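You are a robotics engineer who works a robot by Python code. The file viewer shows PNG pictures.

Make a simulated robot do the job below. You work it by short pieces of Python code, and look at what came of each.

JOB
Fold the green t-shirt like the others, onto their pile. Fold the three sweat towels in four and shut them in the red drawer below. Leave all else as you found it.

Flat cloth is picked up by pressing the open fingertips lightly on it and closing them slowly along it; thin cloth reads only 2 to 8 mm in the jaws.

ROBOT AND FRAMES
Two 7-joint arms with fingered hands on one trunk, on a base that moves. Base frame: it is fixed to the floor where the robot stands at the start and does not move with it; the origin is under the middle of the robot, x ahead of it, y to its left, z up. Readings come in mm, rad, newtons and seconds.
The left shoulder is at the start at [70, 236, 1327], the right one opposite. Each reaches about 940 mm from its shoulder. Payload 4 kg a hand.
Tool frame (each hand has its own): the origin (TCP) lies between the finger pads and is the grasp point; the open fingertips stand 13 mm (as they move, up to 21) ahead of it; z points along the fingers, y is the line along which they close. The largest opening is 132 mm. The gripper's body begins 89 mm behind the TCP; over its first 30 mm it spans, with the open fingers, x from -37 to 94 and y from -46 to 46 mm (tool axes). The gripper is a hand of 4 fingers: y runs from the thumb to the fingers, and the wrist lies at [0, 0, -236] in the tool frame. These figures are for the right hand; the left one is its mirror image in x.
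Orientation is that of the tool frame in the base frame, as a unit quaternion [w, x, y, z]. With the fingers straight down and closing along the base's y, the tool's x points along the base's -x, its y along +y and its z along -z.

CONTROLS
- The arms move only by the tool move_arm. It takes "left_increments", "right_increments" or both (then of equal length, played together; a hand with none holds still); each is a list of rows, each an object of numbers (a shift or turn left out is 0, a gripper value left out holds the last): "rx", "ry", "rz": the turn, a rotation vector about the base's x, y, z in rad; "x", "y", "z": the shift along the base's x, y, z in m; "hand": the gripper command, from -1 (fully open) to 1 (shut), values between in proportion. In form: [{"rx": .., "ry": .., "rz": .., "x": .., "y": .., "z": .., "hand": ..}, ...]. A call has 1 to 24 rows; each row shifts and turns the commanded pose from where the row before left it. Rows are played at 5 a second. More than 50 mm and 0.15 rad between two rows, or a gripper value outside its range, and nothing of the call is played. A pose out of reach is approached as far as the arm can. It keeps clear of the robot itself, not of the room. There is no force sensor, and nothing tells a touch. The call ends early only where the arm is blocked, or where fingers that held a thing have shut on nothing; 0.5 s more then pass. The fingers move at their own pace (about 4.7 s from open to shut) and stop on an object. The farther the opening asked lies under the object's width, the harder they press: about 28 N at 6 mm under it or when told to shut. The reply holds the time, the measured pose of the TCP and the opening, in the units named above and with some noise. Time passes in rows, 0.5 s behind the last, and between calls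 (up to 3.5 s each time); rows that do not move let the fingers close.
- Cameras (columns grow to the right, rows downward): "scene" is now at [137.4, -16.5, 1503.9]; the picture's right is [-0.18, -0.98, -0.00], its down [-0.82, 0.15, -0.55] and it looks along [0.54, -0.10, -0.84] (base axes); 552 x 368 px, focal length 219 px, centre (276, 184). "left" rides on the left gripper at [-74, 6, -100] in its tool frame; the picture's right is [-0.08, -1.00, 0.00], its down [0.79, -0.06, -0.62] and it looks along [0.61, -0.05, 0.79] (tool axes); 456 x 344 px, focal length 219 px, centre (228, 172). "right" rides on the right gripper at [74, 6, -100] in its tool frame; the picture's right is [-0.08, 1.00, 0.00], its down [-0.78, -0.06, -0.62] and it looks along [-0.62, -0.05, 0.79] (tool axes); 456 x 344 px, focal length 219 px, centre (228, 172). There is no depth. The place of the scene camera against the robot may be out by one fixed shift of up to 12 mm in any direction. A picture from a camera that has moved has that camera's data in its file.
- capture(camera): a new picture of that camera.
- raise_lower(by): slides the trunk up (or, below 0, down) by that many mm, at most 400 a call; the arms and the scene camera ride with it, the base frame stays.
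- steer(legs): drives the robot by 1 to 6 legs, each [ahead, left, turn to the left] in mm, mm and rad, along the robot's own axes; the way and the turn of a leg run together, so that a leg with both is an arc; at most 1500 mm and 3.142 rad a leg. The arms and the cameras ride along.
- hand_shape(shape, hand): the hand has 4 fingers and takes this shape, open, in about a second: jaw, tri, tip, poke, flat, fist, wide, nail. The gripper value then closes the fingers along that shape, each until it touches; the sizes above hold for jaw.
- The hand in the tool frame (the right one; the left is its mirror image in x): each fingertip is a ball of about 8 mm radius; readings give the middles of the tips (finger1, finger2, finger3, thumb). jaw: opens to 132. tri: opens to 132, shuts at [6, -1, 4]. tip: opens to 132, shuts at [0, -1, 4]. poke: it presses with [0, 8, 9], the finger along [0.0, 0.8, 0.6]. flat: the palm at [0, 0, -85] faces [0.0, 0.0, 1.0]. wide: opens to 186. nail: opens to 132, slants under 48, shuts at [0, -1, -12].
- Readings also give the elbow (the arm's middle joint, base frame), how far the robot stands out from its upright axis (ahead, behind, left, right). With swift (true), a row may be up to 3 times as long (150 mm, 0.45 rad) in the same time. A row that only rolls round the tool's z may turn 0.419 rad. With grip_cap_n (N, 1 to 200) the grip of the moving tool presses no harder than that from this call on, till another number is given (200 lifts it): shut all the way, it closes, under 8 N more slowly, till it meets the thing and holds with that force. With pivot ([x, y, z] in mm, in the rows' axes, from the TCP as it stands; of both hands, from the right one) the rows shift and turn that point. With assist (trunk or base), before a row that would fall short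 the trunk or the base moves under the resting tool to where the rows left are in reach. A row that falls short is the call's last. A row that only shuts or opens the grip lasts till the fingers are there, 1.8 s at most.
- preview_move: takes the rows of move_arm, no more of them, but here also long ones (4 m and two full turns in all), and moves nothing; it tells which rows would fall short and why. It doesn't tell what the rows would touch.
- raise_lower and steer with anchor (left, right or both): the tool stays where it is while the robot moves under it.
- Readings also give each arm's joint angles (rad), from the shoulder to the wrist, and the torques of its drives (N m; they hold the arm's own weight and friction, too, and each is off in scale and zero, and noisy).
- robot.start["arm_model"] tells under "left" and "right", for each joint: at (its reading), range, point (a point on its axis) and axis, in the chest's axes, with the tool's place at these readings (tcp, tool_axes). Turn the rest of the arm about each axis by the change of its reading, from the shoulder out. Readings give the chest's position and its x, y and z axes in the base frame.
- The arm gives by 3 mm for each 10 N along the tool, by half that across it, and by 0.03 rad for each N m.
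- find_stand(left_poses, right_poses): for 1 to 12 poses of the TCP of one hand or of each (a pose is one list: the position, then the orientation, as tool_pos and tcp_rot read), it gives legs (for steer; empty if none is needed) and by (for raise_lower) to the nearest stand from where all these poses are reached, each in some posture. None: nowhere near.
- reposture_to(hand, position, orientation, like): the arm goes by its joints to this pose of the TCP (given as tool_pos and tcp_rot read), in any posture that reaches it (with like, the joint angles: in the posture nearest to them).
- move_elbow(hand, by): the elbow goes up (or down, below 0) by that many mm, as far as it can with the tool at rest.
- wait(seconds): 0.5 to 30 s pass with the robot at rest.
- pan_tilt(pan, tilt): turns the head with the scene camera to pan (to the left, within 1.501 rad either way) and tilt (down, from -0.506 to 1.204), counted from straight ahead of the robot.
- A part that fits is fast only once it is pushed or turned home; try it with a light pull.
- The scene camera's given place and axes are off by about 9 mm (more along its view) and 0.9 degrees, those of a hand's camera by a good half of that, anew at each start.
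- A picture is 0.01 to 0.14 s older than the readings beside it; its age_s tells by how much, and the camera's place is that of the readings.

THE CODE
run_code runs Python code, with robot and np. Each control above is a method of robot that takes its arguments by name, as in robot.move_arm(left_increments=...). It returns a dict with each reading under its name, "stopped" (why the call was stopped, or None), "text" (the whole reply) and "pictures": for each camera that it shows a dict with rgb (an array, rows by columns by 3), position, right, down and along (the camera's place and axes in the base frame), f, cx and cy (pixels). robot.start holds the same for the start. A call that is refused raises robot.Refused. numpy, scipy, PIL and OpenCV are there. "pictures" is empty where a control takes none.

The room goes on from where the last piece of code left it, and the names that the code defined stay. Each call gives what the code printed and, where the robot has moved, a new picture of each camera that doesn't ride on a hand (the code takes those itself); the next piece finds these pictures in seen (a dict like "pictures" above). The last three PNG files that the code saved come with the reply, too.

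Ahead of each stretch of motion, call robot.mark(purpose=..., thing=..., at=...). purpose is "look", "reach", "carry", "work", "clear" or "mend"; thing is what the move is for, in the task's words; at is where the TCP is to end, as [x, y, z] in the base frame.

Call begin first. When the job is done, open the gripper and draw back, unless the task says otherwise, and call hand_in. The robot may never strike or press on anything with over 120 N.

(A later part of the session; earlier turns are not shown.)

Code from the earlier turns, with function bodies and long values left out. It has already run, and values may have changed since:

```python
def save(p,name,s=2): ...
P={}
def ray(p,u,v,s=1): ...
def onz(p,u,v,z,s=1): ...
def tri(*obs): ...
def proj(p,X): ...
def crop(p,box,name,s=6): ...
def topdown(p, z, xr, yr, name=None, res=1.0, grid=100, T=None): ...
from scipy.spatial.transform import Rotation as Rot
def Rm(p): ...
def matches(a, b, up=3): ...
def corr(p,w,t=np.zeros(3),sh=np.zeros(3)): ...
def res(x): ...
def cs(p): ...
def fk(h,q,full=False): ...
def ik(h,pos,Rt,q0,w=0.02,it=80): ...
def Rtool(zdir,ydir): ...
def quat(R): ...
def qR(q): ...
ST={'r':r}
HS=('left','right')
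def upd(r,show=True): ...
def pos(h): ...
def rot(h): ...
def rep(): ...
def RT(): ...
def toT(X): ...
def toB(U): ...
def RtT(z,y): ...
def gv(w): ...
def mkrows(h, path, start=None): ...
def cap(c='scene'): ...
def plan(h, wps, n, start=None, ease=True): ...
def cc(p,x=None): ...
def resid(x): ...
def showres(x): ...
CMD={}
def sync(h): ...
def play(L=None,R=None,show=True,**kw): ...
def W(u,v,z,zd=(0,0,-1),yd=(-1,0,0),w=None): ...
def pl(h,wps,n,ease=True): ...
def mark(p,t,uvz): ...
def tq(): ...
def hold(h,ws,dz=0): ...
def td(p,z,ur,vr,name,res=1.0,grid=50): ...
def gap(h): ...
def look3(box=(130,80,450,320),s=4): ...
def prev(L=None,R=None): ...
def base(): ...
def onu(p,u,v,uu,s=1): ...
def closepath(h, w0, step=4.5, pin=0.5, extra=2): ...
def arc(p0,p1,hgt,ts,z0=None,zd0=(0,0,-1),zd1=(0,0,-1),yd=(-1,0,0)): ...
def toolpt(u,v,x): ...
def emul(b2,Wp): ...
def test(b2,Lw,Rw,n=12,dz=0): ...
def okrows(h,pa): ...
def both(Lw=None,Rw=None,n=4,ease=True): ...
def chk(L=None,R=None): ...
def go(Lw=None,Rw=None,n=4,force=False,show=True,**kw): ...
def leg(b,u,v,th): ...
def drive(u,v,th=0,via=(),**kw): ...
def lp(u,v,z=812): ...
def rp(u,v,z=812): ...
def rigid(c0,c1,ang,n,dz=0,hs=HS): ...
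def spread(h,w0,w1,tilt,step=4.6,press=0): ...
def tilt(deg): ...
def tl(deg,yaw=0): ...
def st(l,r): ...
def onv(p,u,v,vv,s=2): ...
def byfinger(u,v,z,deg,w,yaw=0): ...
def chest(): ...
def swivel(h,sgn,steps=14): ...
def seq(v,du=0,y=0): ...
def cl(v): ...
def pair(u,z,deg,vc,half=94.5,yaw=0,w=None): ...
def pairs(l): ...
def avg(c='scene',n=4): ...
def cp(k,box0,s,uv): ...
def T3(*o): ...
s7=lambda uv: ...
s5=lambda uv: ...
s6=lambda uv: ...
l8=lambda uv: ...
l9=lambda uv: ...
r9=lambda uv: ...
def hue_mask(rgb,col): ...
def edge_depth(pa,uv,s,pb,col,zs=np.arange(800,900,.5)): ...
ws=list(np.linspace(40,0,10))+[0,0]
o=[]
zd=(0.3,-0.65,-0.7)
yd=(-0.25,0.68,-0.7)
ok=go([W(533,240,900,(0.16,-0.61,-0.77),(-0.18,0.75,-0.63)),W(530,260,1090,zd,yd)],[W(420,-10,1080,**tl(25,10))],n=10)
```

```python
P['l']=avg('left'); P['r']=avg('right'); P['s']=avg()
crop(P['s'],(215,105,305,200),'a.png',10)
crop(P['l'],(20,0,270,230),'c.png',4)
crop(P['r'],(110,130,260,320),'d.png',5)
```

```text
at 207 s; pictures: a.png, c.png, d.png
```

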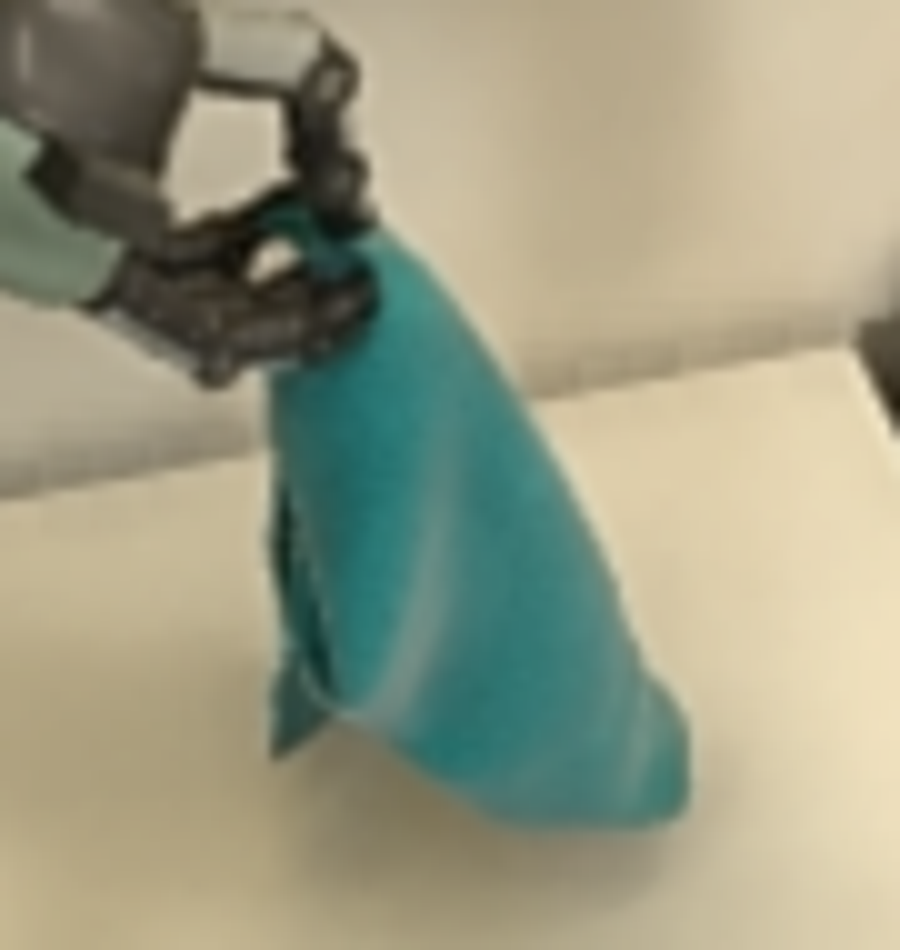

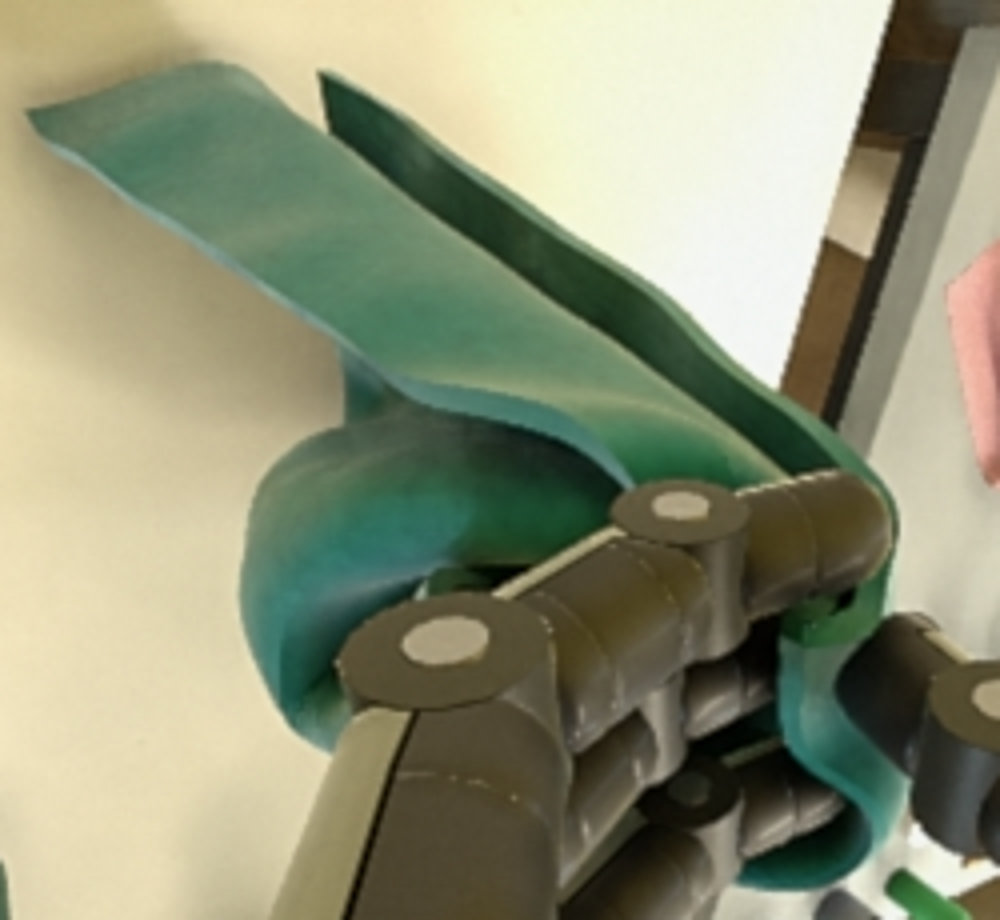

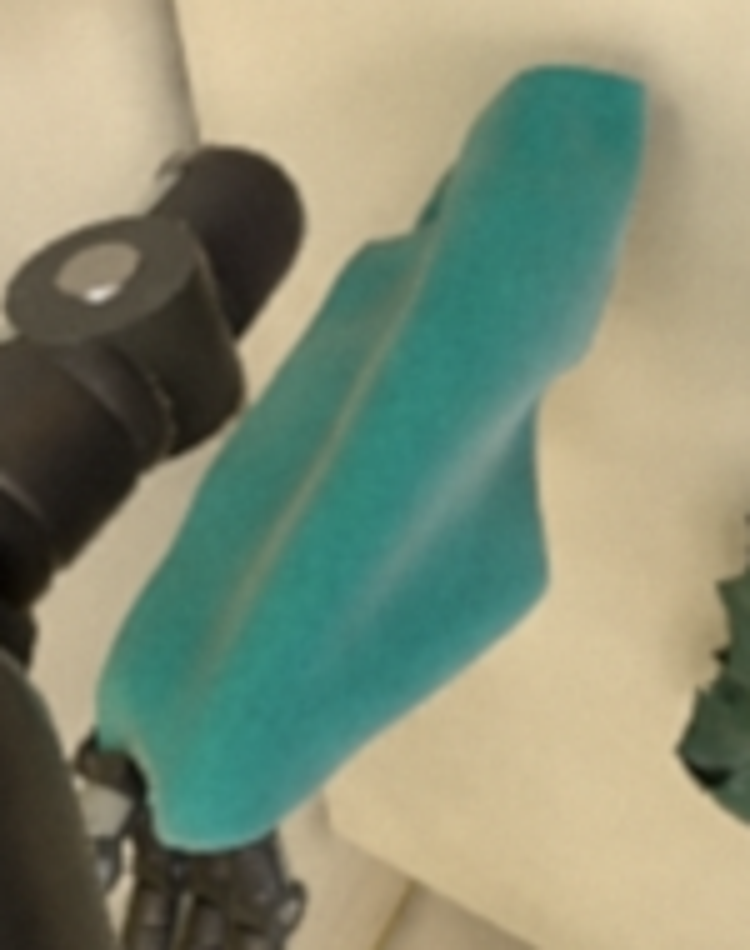

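```python
S=cc(P['s']);Lc=cc(P['l']);Rc=cc(P['r'])
def s_(x,y,box=(215,105),s=10): return (S,box[0]+(x+.5)/s-.5,box[1]+(y+.5)/s-.5,1)
def l_(x,y,box=(20,0),s=4): return (Lc,box[0]+(x+.5)/s-.5,box[1]+(y+.5)/s-.5,1)
def r_(x,y,box=(110,130),s=5): return (Rc,box[0]+(x+.5)/s-.5,box[1]+(y+.5)/s-.5,1)
print('A',T3(s_(275,757),l_(27,110)))
print('A2',T3(s_(275,757),l_(345,345)))
print('B',T3(s_(688,800),r_(645,85)), T3(s_(688,800),l_(27,110)),T3(l_(27,110),r_(645,85)))
print('C',T3(l_(320,70),r_(365,245)),T3(l_(320,70),r_(450,170)))
print('D',T3(s_(330,710),r_(548,590)),T3(s_(330,710),l_(300,730)))
print('E',T3(s_(500,825),r_(580,360)),T3(s_(500,825),l_(400,385)))
print('F',T3(s_(660,680),r_(530,70)),T3(l_(230,65),r_(530,70)))
print(toT(S['position']),toT(Lc['position']),toT(Rc['position']))
```

```text
A (array([562., 310., 819.]), [1.3, 1.3])
A2 (array([523., 284., 891.]), [30.5, 30.5])
B (array([496., 157., 820.]), [1.5, 1.5]) (array([553., 219., 742.]), [77.7, 77.7]) (array([554., 284., 645.]), [4.4, 4.4])
C (array([599., 258., 866.]), [2.5, 2.5]) (array([594., 244., 814.]), [7.0, 7.0])
D (array([459., 291., 963.]), [0.8, 0.8]) (array([457., 288., 969.]), [3.8, 3.8])
E (array([473., 241., 884.]), [12.1, 12.1]) (array([510., 220., 824.]), [12.6, 12.6])
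F (array([540., 155., 839.]), [3.6, 3.6]) (array([594., 240., 724.]), [4.0, 4.0])
[   1.049  311.66  1510.501] [ 570.876  360.727 1159.629] [ 386.444  -97.397 1164.322]
at 207 s; pictures: none, as the robot has not moved
```

```python
def rel(a,l,z,b=None):
    b=base() if b is None else b; c,s=np.cos(b[2]),np.sin(b[2]); return (b[0]+c*a-s*l,b[1]+s*a+c*l,z)
def reld(d,b=None):
    b=base() if b is None else b; return Rot.from_euler('z',b[2]).as_matrix()@np.array(d,float)
def WR(a,l,z,zd,yd,w=None,b=None): return W(*rel(a,l,z,b),reld(zd,b),reld(yd,b),w)
def torel(U):
    b=base(); return Rot.from_euler('z',-b[2]).as_matrix()@(np.array(U,float)-[b[0],b[1],0])
def relR(h):
    b=base(); return Rot.from_euler('z',-b[2]).as_matrix()@RT().T@rot(h)
for h in HS: print(torel(toT(pos(h))).round(0),relR(h).T.round(2))
Lw=[WR(620,60,1235,(0.3,-0.75,-0.6),(-0.2,0.55,-0.8))]
Rw=[WR(560,-230,1060,(0.35,0.75,-0.55),(-0.9,0.4,0),w=70)]
L,R=both(Lw,Rw,8); print(len(L),chk(L,R))
```

```text
[ 677.   77. 1091.] [[-0.81 -0.59 -0.04]
 [-0.39  0.58 -0.71]
 [ 0.44 -0.56 -0.7 ]]
[ 633. -212. 1080.] [[ 0.4  -0.91  0.  ]
 [-0.83 -0.37 -0.43]
 [ 0.39  0.17 -0.9 ]]
11 True
at 207 s; pictures: scene
```

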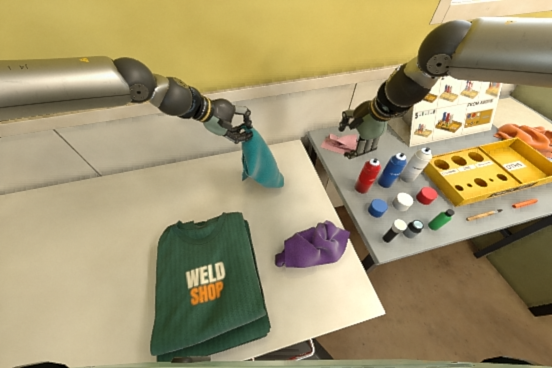

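```python
mark('carry','teal sweat towel',(430,1020,1235))
ok=go([WR(630,60,1235,(0.44,-0.6,-0.66),(-0.39,0.55,-0.74))],None,n=6)
print(ok,gap('left'))
look3((100,20,460,300),3)
```

```text
t 208.6 stop None base [489.4, -38.6, -0.351] chest z 1325.9
  left uvz [ 482.   256.4 1235.2] w 6.2 z [ 0.28 -0.69 -0.67] y [-0.25  0.62 -0.75] q [ 2.1   0.81 -1.91  1.89 -0.66  0.16 -1.25]
  right uvz [ 419.2  -10.  1080. ] w 58.8 z [ 0.42  0.07 -0.91] y [-0.89 -0.16 -0.42] q [ 2.    0.8  -2.06  1.82 -0.96  0.   -0.97]
  err {'left': [0.6, 1.4, 0.2]}
True 22.7
at 209 s; pictures: scene, a.png, b.png
```

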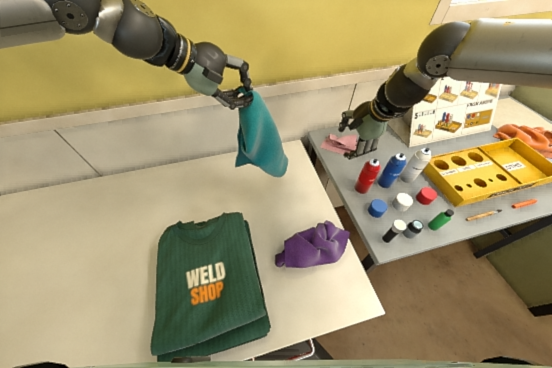

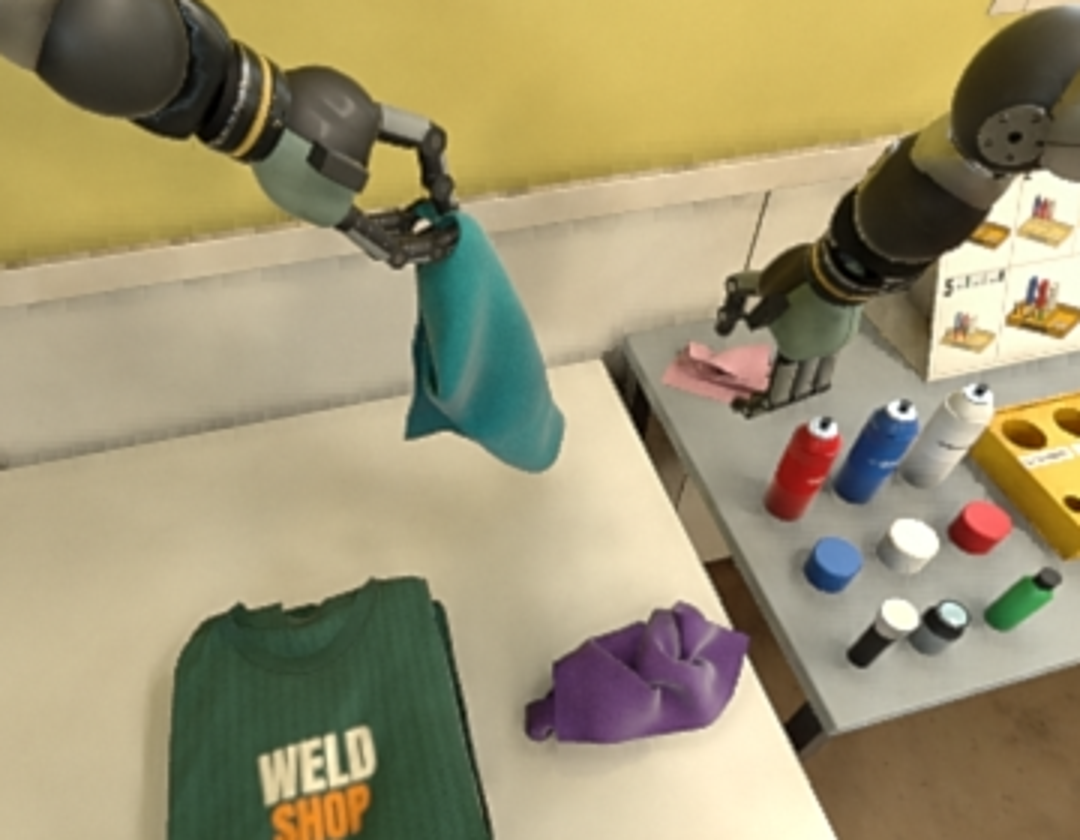

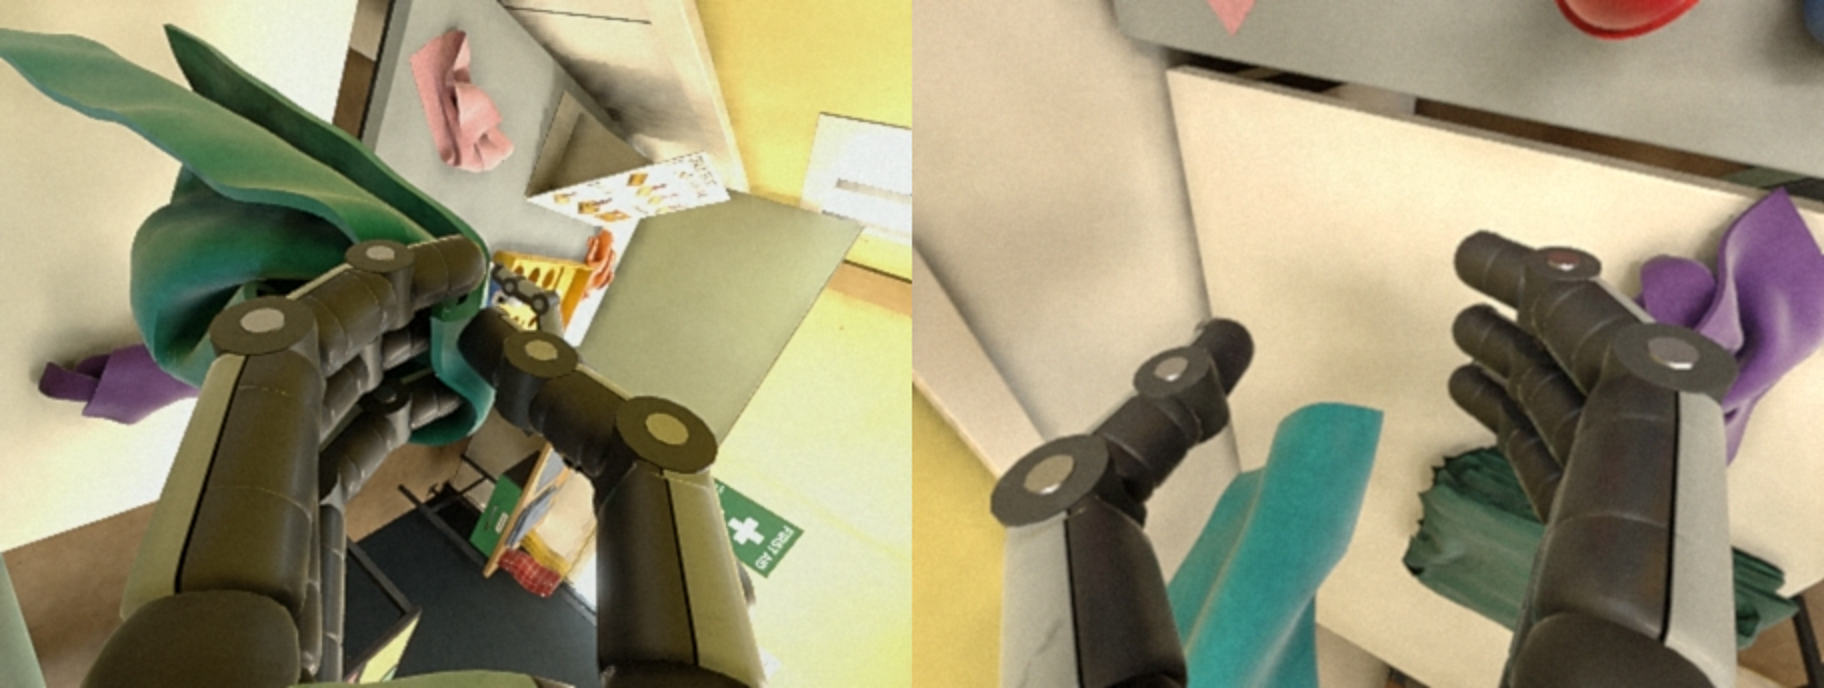

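```python
def fresh():
    global S,Lc,Rc
    P['l']=avg('left'); P['r']=avg('right'); P['s']=avg()
    S=cc(P['s']);Lc=cc(P['l']);Rc=cc(P['r'])
BX={}
def zoom(k,box,name,s):
    BX[k]=(box,s); crop(P[k],box,name,s)
def ob(k,x,y):
    box,s=BX[k]; return (cc(P[k]),box[0]+(x+.5)/s-.5,box[1]+(y+.5)/s-.5,1)
fresh()
zoom('s',(215,80,305,190),'a.png',9)
zoom('l',(0,0,260,230),'c.png',4)
zoom('r',(110,180,260,344),'d.png',5)
```

```text
at 212 s; pictures: a.png, c.png, d.png
```

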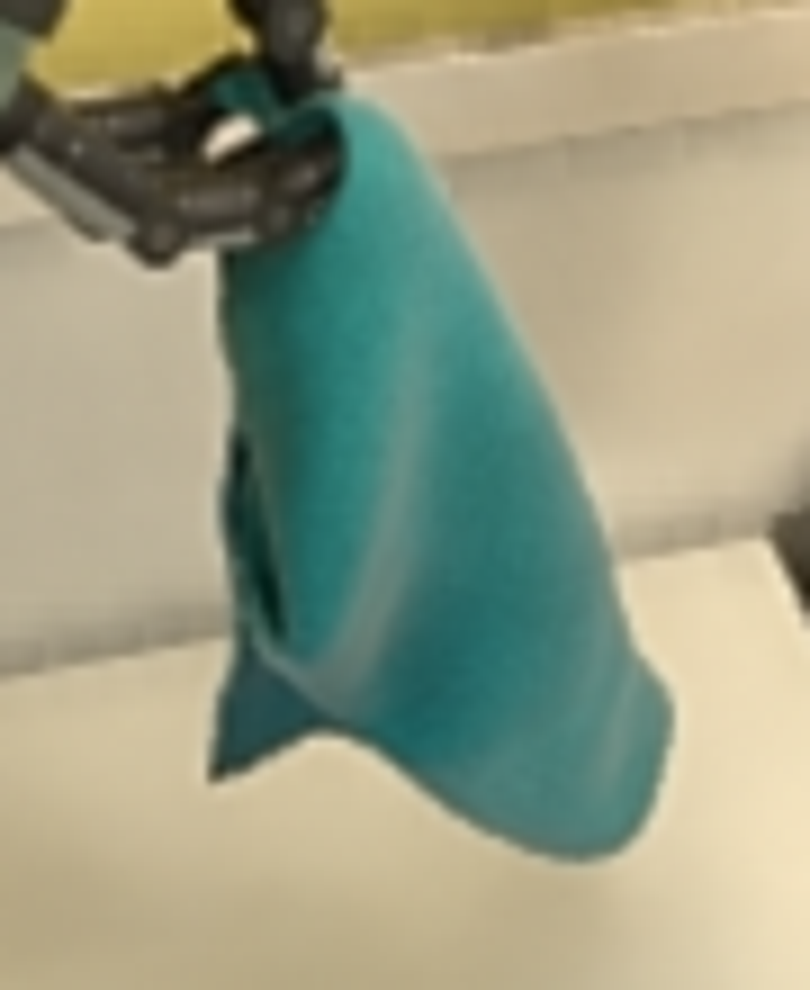

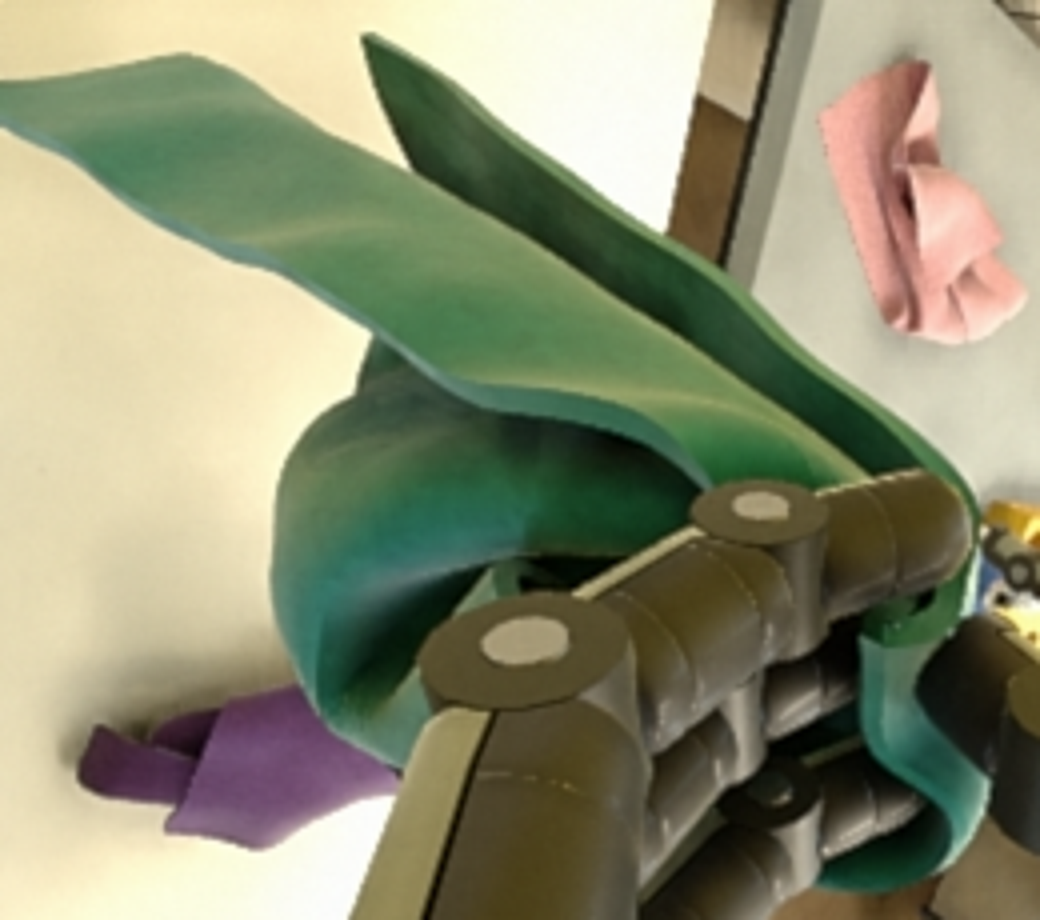

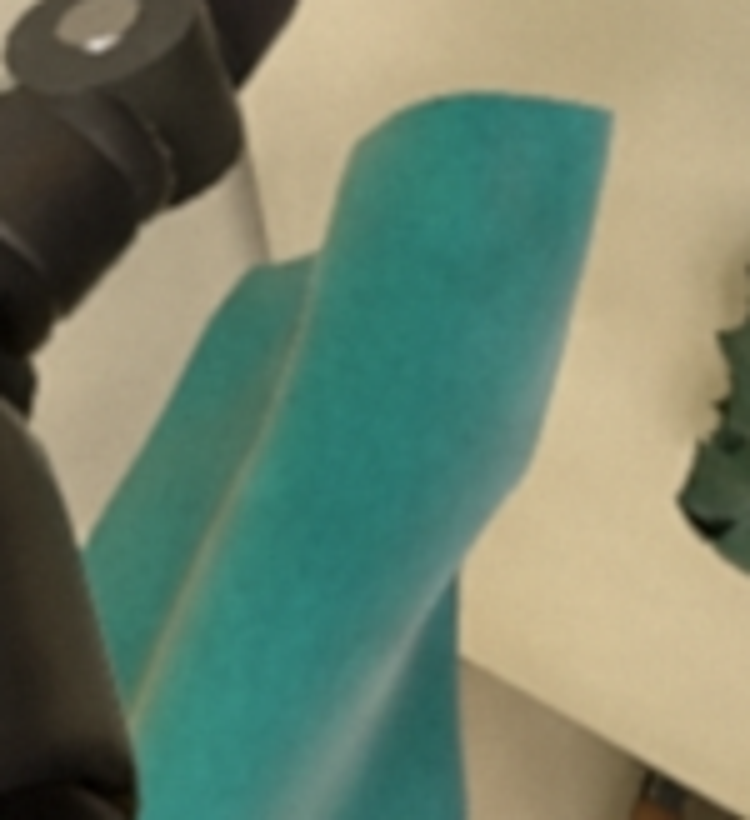

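```python
def epi(k1,x,y,k2,zs):
    p,a,b,_=ob(k1,x,y); box,s=BX[k2]
    for z in zs:
        X=onz(p,a,b,z); q=proj(cc(P[k2]),X); print('  ',toT(X).round(0),k2,((q-box[:2]+.5)*s-.5).round(0))
print('B');epi('r',610,112,'s',[900,920,940,960,980])
print('F');epi('r',480,92,'s',[920,940,960,980,1000])
print('F2');epi('r',352,150,'s',[940,960,980,1000,1020])
print('E');epi('r',528,470,'s',[940,960,980,1000,1020])
print('C',T3(ob('l',365,37),ob('r',250,268)))
print('A');epi('s',210,780,'l',[940,960,980,1000])
```

```text
B
   [467. 227. 900.] s [474. 922.]
   [461. 202. 920.] s [537. 889.]
   [455. 178. 940.] s [604. 855.]
   [449. 153. 960.] s [673. 819.]
   [443. 129. 980.] s [746. 782.]
F
   [513. 221. 920.] s [460. 800.]
   [503. 195. 940.] s [529. 772.]
   [492. 169. 960.] s [601. 743.]
   [482. 142. 980.] s [677. 713.]
   [ 472.  116. 1000.] s [757. 681.]
F2
   [560. 262. 940.] s [332. 702.]
   [544. 230. 960.] s [415. 679.]
   [529. 198. 980.] s [503. 654.]
   [ 513.  166. 1000.] s [595. 628.]
   [ 498.  134. 1020.] s [693. 600.]
E
   [469. 464. 940.] s [-176.  986.]
   [461. 414. 960.] s [-48. 939.]
   [454. 364. 980.] s [ 86. 891.]
   [ 447.  314. 1000.] s [225. 840.]
   [ 439.  264. 1020.] s [369. 788.]
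C (array([ 551.,  247., 1008.]), [3.3, 3.3])
A
   [531. 315. 940.] l [-70. -48.]
   [512. 315. 960.] l [-49.  48.]
   [494. 315. 980.] l [-27. 148.]
   [ 475.  315. 1000.] l [ -5. 251.]
at 212 s; pictures: none, as the robot has not moved
```

```python
def az(a,el): # direction: azimuth a, el degrees below horizontal
    a,el=np.radians([a,el]); return np.array([np.cos(a)*np.cos(el),np.sin(a)*np.cos(el),-np.sin(el)])
def side(h,a,el):
    # hand pointing along azimuth a, el below horizontal, jaws horizontal, camera below
    return dict(zd=az(a,el),yd=az(a+90 if h=='right' else a-90,0))
def prev(Lw=None,Rw=None,n=10):
    L,R=both(Lw,Rw,n)
    def thin(pa):
        if not pa or len(pa)<=24: return pa
        idx=np.unique(np.linspace(0,len(pa)-1,24).round().astype(int)); return [pa[i] for i in idx]
    rows={h+'_increments':mkrows(h,thin(pa),CMD[h]) for h,pa in(('left',L),('right',R)) if pa}
    r=robot.preview_move(**rows); print(len(L or R),[l[:330] for l in r['text'].split('\n') if 'fingertips' not in l]); return r
for a in (500,560):
  for zd in ((0.25,-0.25,-0.93),(0.1,-0.1,-1)):
    Lw=[WR(a+50,50,1225,(0.35,-0.35,-0.85),az(185,0)),WR(a,40,1220,zd,az(245,0))]
    Rw=[WR(a,-160,1000,**side('right',65,35)),WR(a-30,-20,960,**side('right',70,15))]
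    r=prev(Lw,Rw)
print(r.keys())
```

```text
18 ['every row is in reach']
19 ['every row is in reach']
18 ['every row is in reach']
19 ['every row is in reach']
dict_keys(['stopped', 'text', 'every row is in reach', 'left fingertips at the last pose, as now bent (base frame)', 'right fingertips at the last pose, as now bent (base frame)', 'pictures'])
at 212 s; pictures: scene
```

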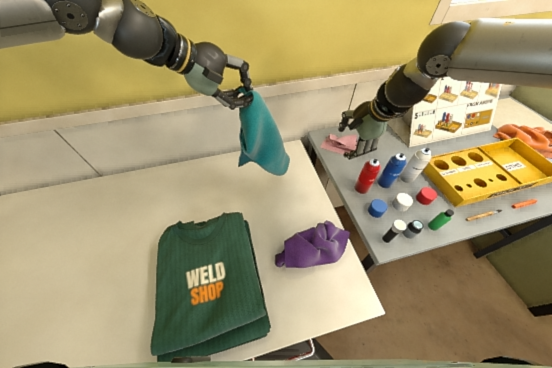

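```python
mark('carry','teal sweat towel',(330,940,1220))
drive(-200,900,0)
mark('reach','teal sweat towel, corner',(310,720,1000))
Lw=[WR(580,60,1228,(0.35,-0.35,-0.85),az(185,0)),WR(530,50,1222,(0.2,-0.2,-0.96),az(245,0))]
Rw=[WR(500,-190,1000,w=66,**side('right',70,25))]
ok=go(Lw,Rw,n=14); print(ok,gap('left'))
robot.wait(seconds=0.5)
look3((130,40,430,300),3)
```

```text
t 216.0 stop None base [494.5, 520.6, -0.117] chest z 1325.8
  left uvz [ 432.5  961.1 1235.4] w 5.6 z [ 0.44 -0.6  -0.67] y [-0.38  0.54 -0.75] q [ 2.1   0.81 -1.91  1.89 -0.65  0.16 -1.25]
  right uvz [ 435.2  687.7 1080.4] w 58.8 z [ 0.39  0.17 -0.91] y [-0.83 -0.37 -0.43] q [ 2.    0.8  -2.06  1.82 -0.96  0.   -0.97]
  base uv [-201.748  902.808   -0.006]
t 220.9 stop None base [494.5, 520.6, -0.117] chest z 1326.1
  left uvz [ 327.7  949.4 1221.5] w 0.6 z [ 0.2  -0.2  -0.96] y [-0.45 -0.89  0.09] q [ 2.22  0.49 -1.78  1.88 -1.24  0.4   1.01]
  right uvz [ 297.   710.7 1000.2] w 65.2 z [ 0.31  0.85 -0.42] y [-0.94  0.35  0.  ] q [ 1.4   1.34 -2.    1.97 -0.1   0.44 -0.56]
  err {'left': [-0.8, -0.2, -0.5], 'right': [-0.1, 0.9, 0.2]}
True 21.0
at 222 s; pictures: scene, a.png, b.png
```

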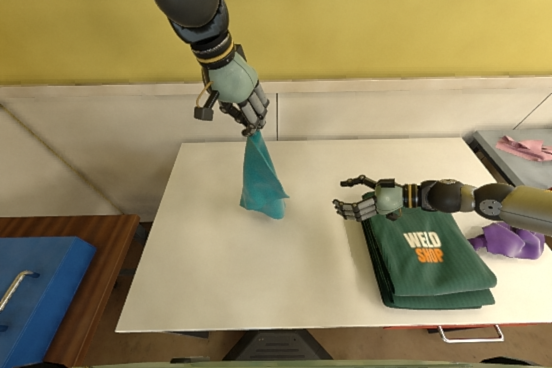

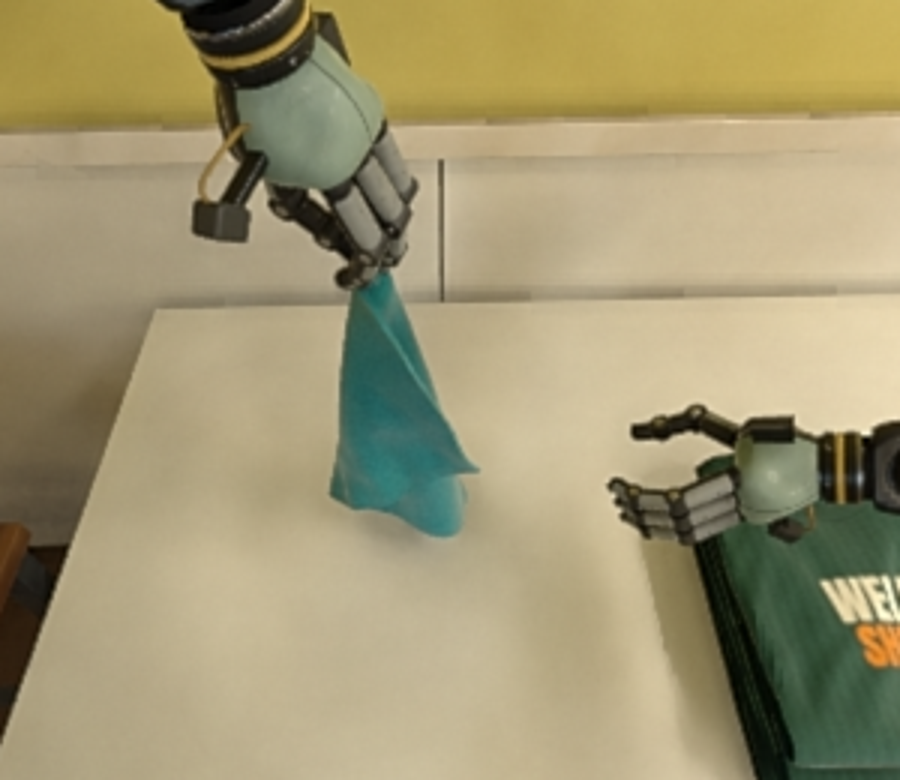

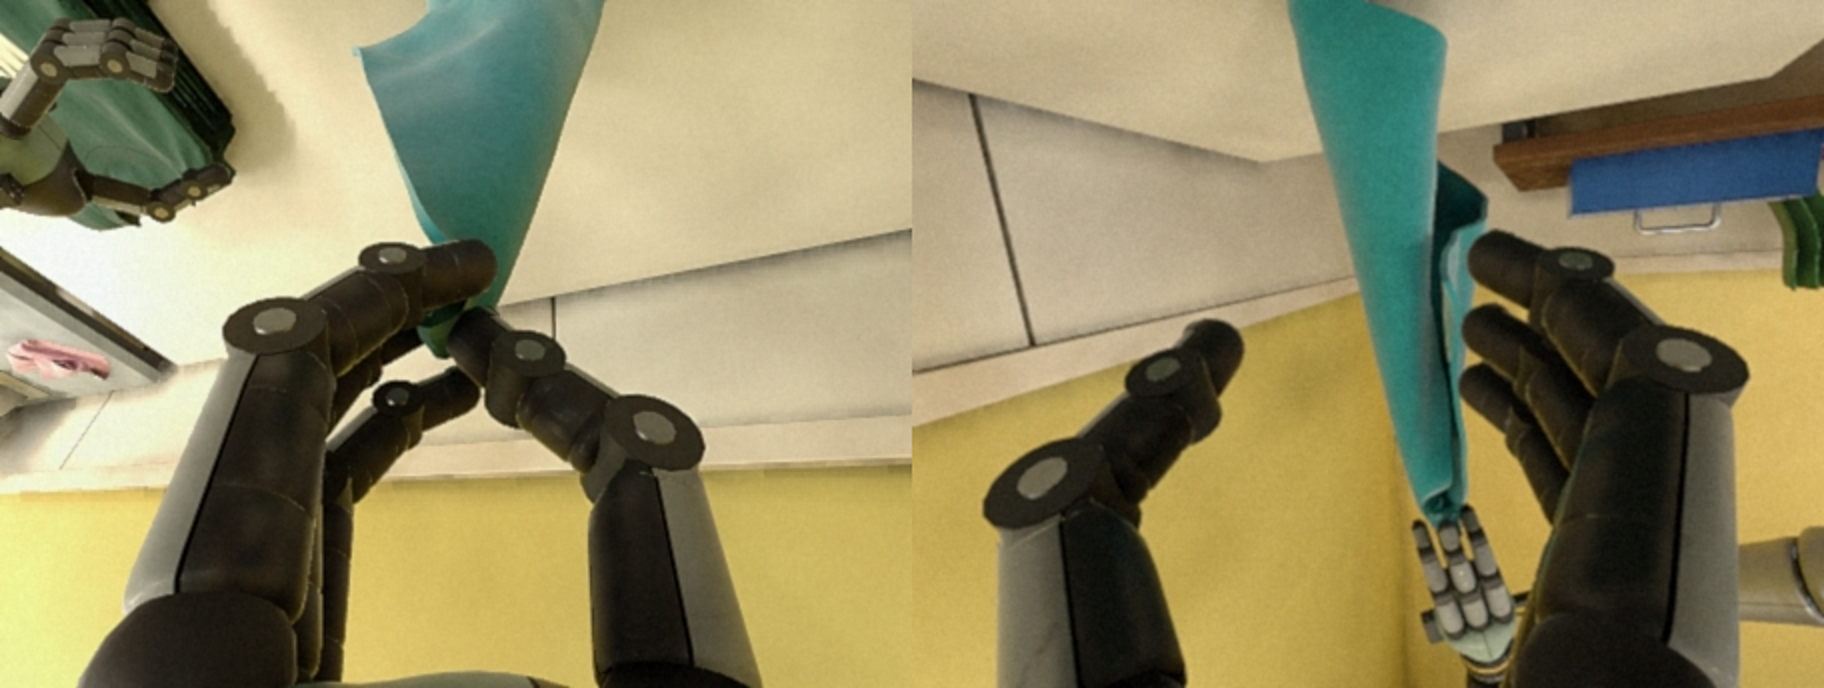

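```python
fresh()
zoom('s',(220,115,310,235),'a.png',8)
zoom('l',(150,0,330,200),'c.png',5)
zoom('r',(160,0,320,280),'d.png',4)
print(gap('left')); tq()
```

```text
21.0
  tq left [16.83, 1.54, 7.86, -4.32, 0.52, -0.2, 0.11] [[-23.0, 1.0, 2.1], [0.1, 16.1, 6.9], [23.9, 0.4, 2.4], [-0.5, -4.0, 1.0]]
  tq right [12.24, 1.49, 8.4, 2.04, 1.03, 0.39, 0.07] [[23.5, 40.6, 4.8], [0.3, 39.7, 4.9], [-23.2, 40.9, 5.1], [0.2, -42.1, 4.1]]
at 225 s; pictures: a.png, c.png, d.png
```

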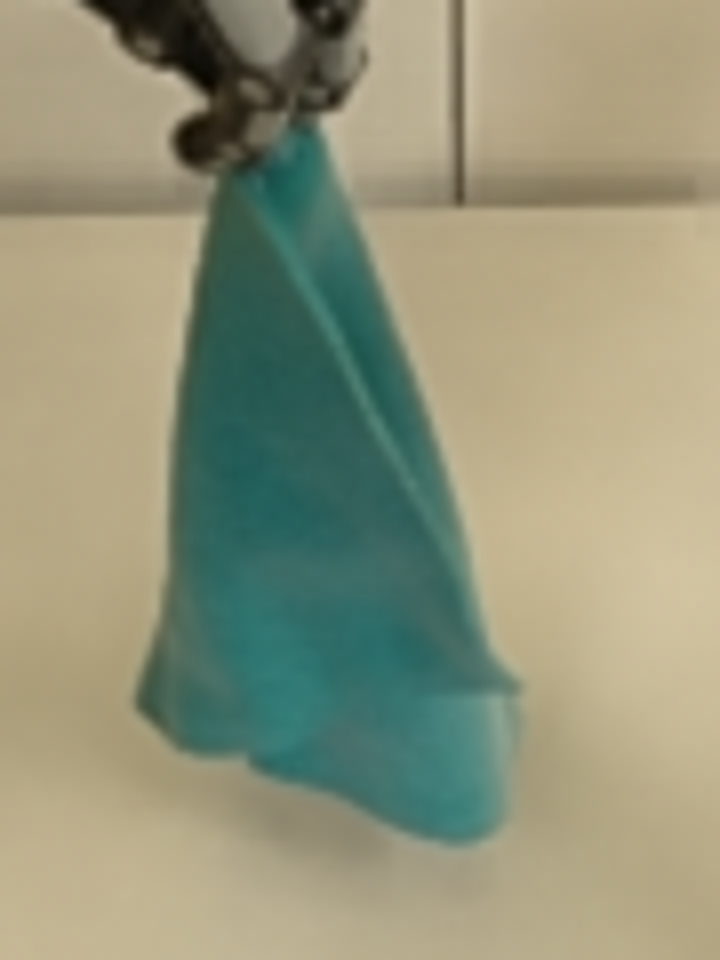

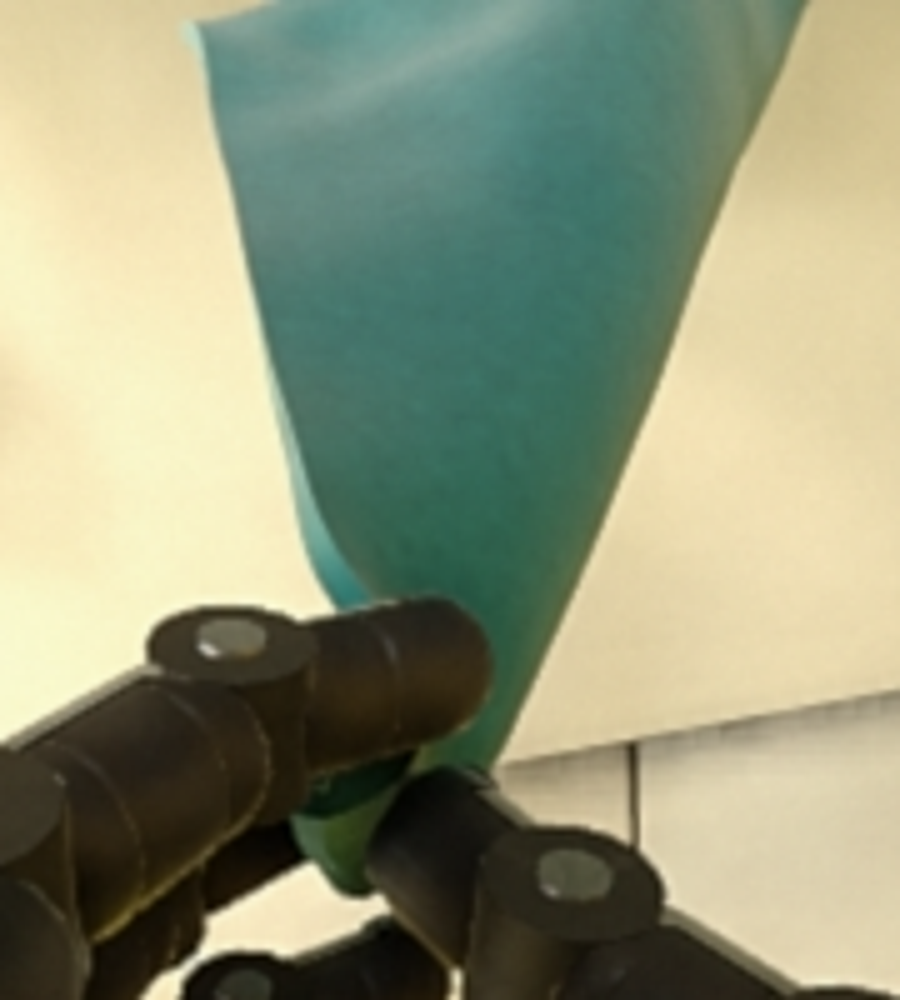

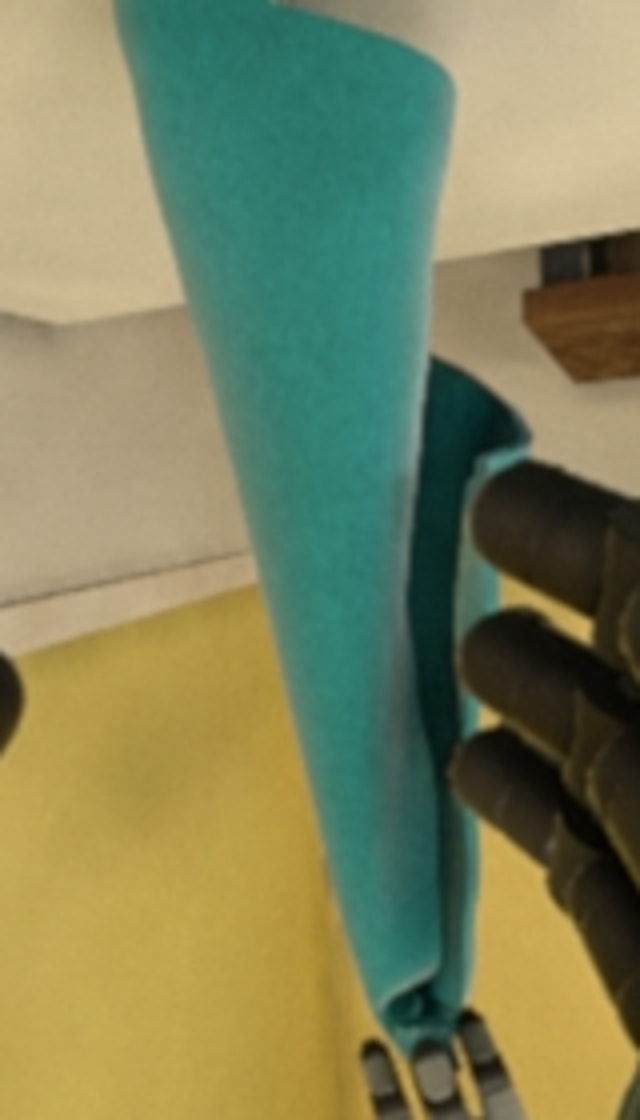

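```python
print('C',T3(ob('s',521,688),ob('l',186,23)),T3(ob('s',521,688),ob('l',186,23),ob('r',480,458)))
X=tri(ob('s',521,688),ob('l',186,23))[0]
def show(X,ks='slr'):
    for k in ks:
        box,s=BX[k]; q=proj(cc(P[k]),X); print('  ',k,((q-box[:2]+.5)*s-.5).round(0),end='')
    print()
show(X)
print('edge');epi('s',420,500,'r',[1000,1020,1040,1060,1080,1100])
print('bottom edge'); epi('s',425,692,'r',[950,970,990,1010]);epi('s',425,692,'l',[950,970,990,1010])
print('left fold'); epi('s',137,705,'r',[900,920,950,970,990])
print('bottom'); epi('s',470,843,'r',[820,850,880,910])
print('r top'); epi('r',452,85,'s',[850,880,910])
print('r 432,355'); epi('r',432,355,'s',[900,920,940,960])
print('r 530,440'); epi('r',530,440,'s',[920,940,960,980])
print('r 440,970'); epi('r',440,970,'s',[1130,1160,1180,1200])
```

```text
C (array([292., 874., 982.]), [2.8, 2.8]) (array([294., 872., 968.]), [7.7, 1.6, 6.4])
   s [515. 693.]   l [181.  35.]   r [473. 520.]
edge
   [ 367.  907. 1000.] r [286. 573.]
   [ 351.  907. 1020.] r [329. 626.]
   [ 334.  907. 1040.] r [373. 679.]
   [ 318.  906. 1060.] r [418. 733.]
   [ 302.  906. 1080.] r [463. 787.]
   [ 286.  905. 1100.] r [508. 842.]
bottom edge
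   [313. 907. 950.] r [422. 422.]
   [300. 906. 970.] r [461. 480.]
   [288. 906. 990.] r [501. 538.]
   [ 275.  906. 1010.] r [540. 596.]
   [313. 907. 950.] l [354.  32.]
   [300. 906. 970.] l [320.   3.]
   [288. 906. 990.] l [281. -32.]
   [ 275.  906. 1010.] l [235. -73.]
left fold
   [ 342. 1026.  900.] r [413. 325.]
   [ 329. 1022.  920.] r [440. 366.]
   [ 310. 1016.  950.] r [481. 430.]
   [ 297. 1012.  970.] r [510. 474.]
   [ 284. 1007.  990.] r [539. 519.]
bottom
   [318. 889. 820.] r [381. -43.]
   [302. 890. 850.] r [439.  61.]
   [286. 890. 880.] r [495. 164.]
   [270. 891. 910.] r [552. 266.]
r top
   [301. 909. 850.] s [425. 845.]
   [288. 829. 880.] s [622. 837.]
   [274. 749. 910.] s [838. 828.]
r 432,355
   [ 356. 1142.  900.] s [-136.  680.]
   [324. 979. 920.] s [245. 714.]
   [291. 816. 940.] s [668. 752.]
   [259. 653. 960.] s [1137.  794.]
r 530,440
   [ 424. 2402.  920.] s [-3045.   573.]
   [ 348. 1630.  940.] s [-1399.   662.]
   [273. 857. 960.] s [563. 768.]
   [198.  84. 980.] s [2939.  897.]
r 440,970
   [ 303.  863. 1130.] s [563. 387.]
   [ 313.  911. 1160.] s [395. 292.]
   [ 320.  944. 1180.] s [276. 225.]
   [ 327.  976. 1200.] s [151. 154.]
at 225 s; pictures: none, as the robot has not moved
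```

```python
mark('reach','teal sweat towel, corner',(280,903,1003))
o=side('right',88,17)
pf=np.array([280,903,1003.]); 
ok=go(None,[W(*(pf-70*o['zd']),w=48,**o)],n=6)
fresh()
zoom('s',(220,115,350,235),'a.png',7)
zoom('l',(80,0,330,200),'c.png',4)
zoom('r',(110,0,360,300),'d.png',4)
```

```text
t 227.3 stop None base [494.5, 520.6, -0.117] chest z 1325.4
  left uvz [ 327.9  949.3 1221.7] w 0.6 z [ 0.2  -0.2  -0.96] y [-0.45 -0.89  0.09] q [ 2.22  0.49 -1.78  1.87 -1.24  0.4   1.01]
  right uvz [ 277.3  837.5 1024.1] w 47.3 z [ 0.04  0.96 -0.29] y [-1.    0.04 -0.  ] q [ 1.39  1.05 -1.98  1.91 -0.05  0.57 -0.56]
  err {'right': [-0.3, 1.4, 0.6]}
at 228 s; pictures: scene, a.png, c.png, d.png
```

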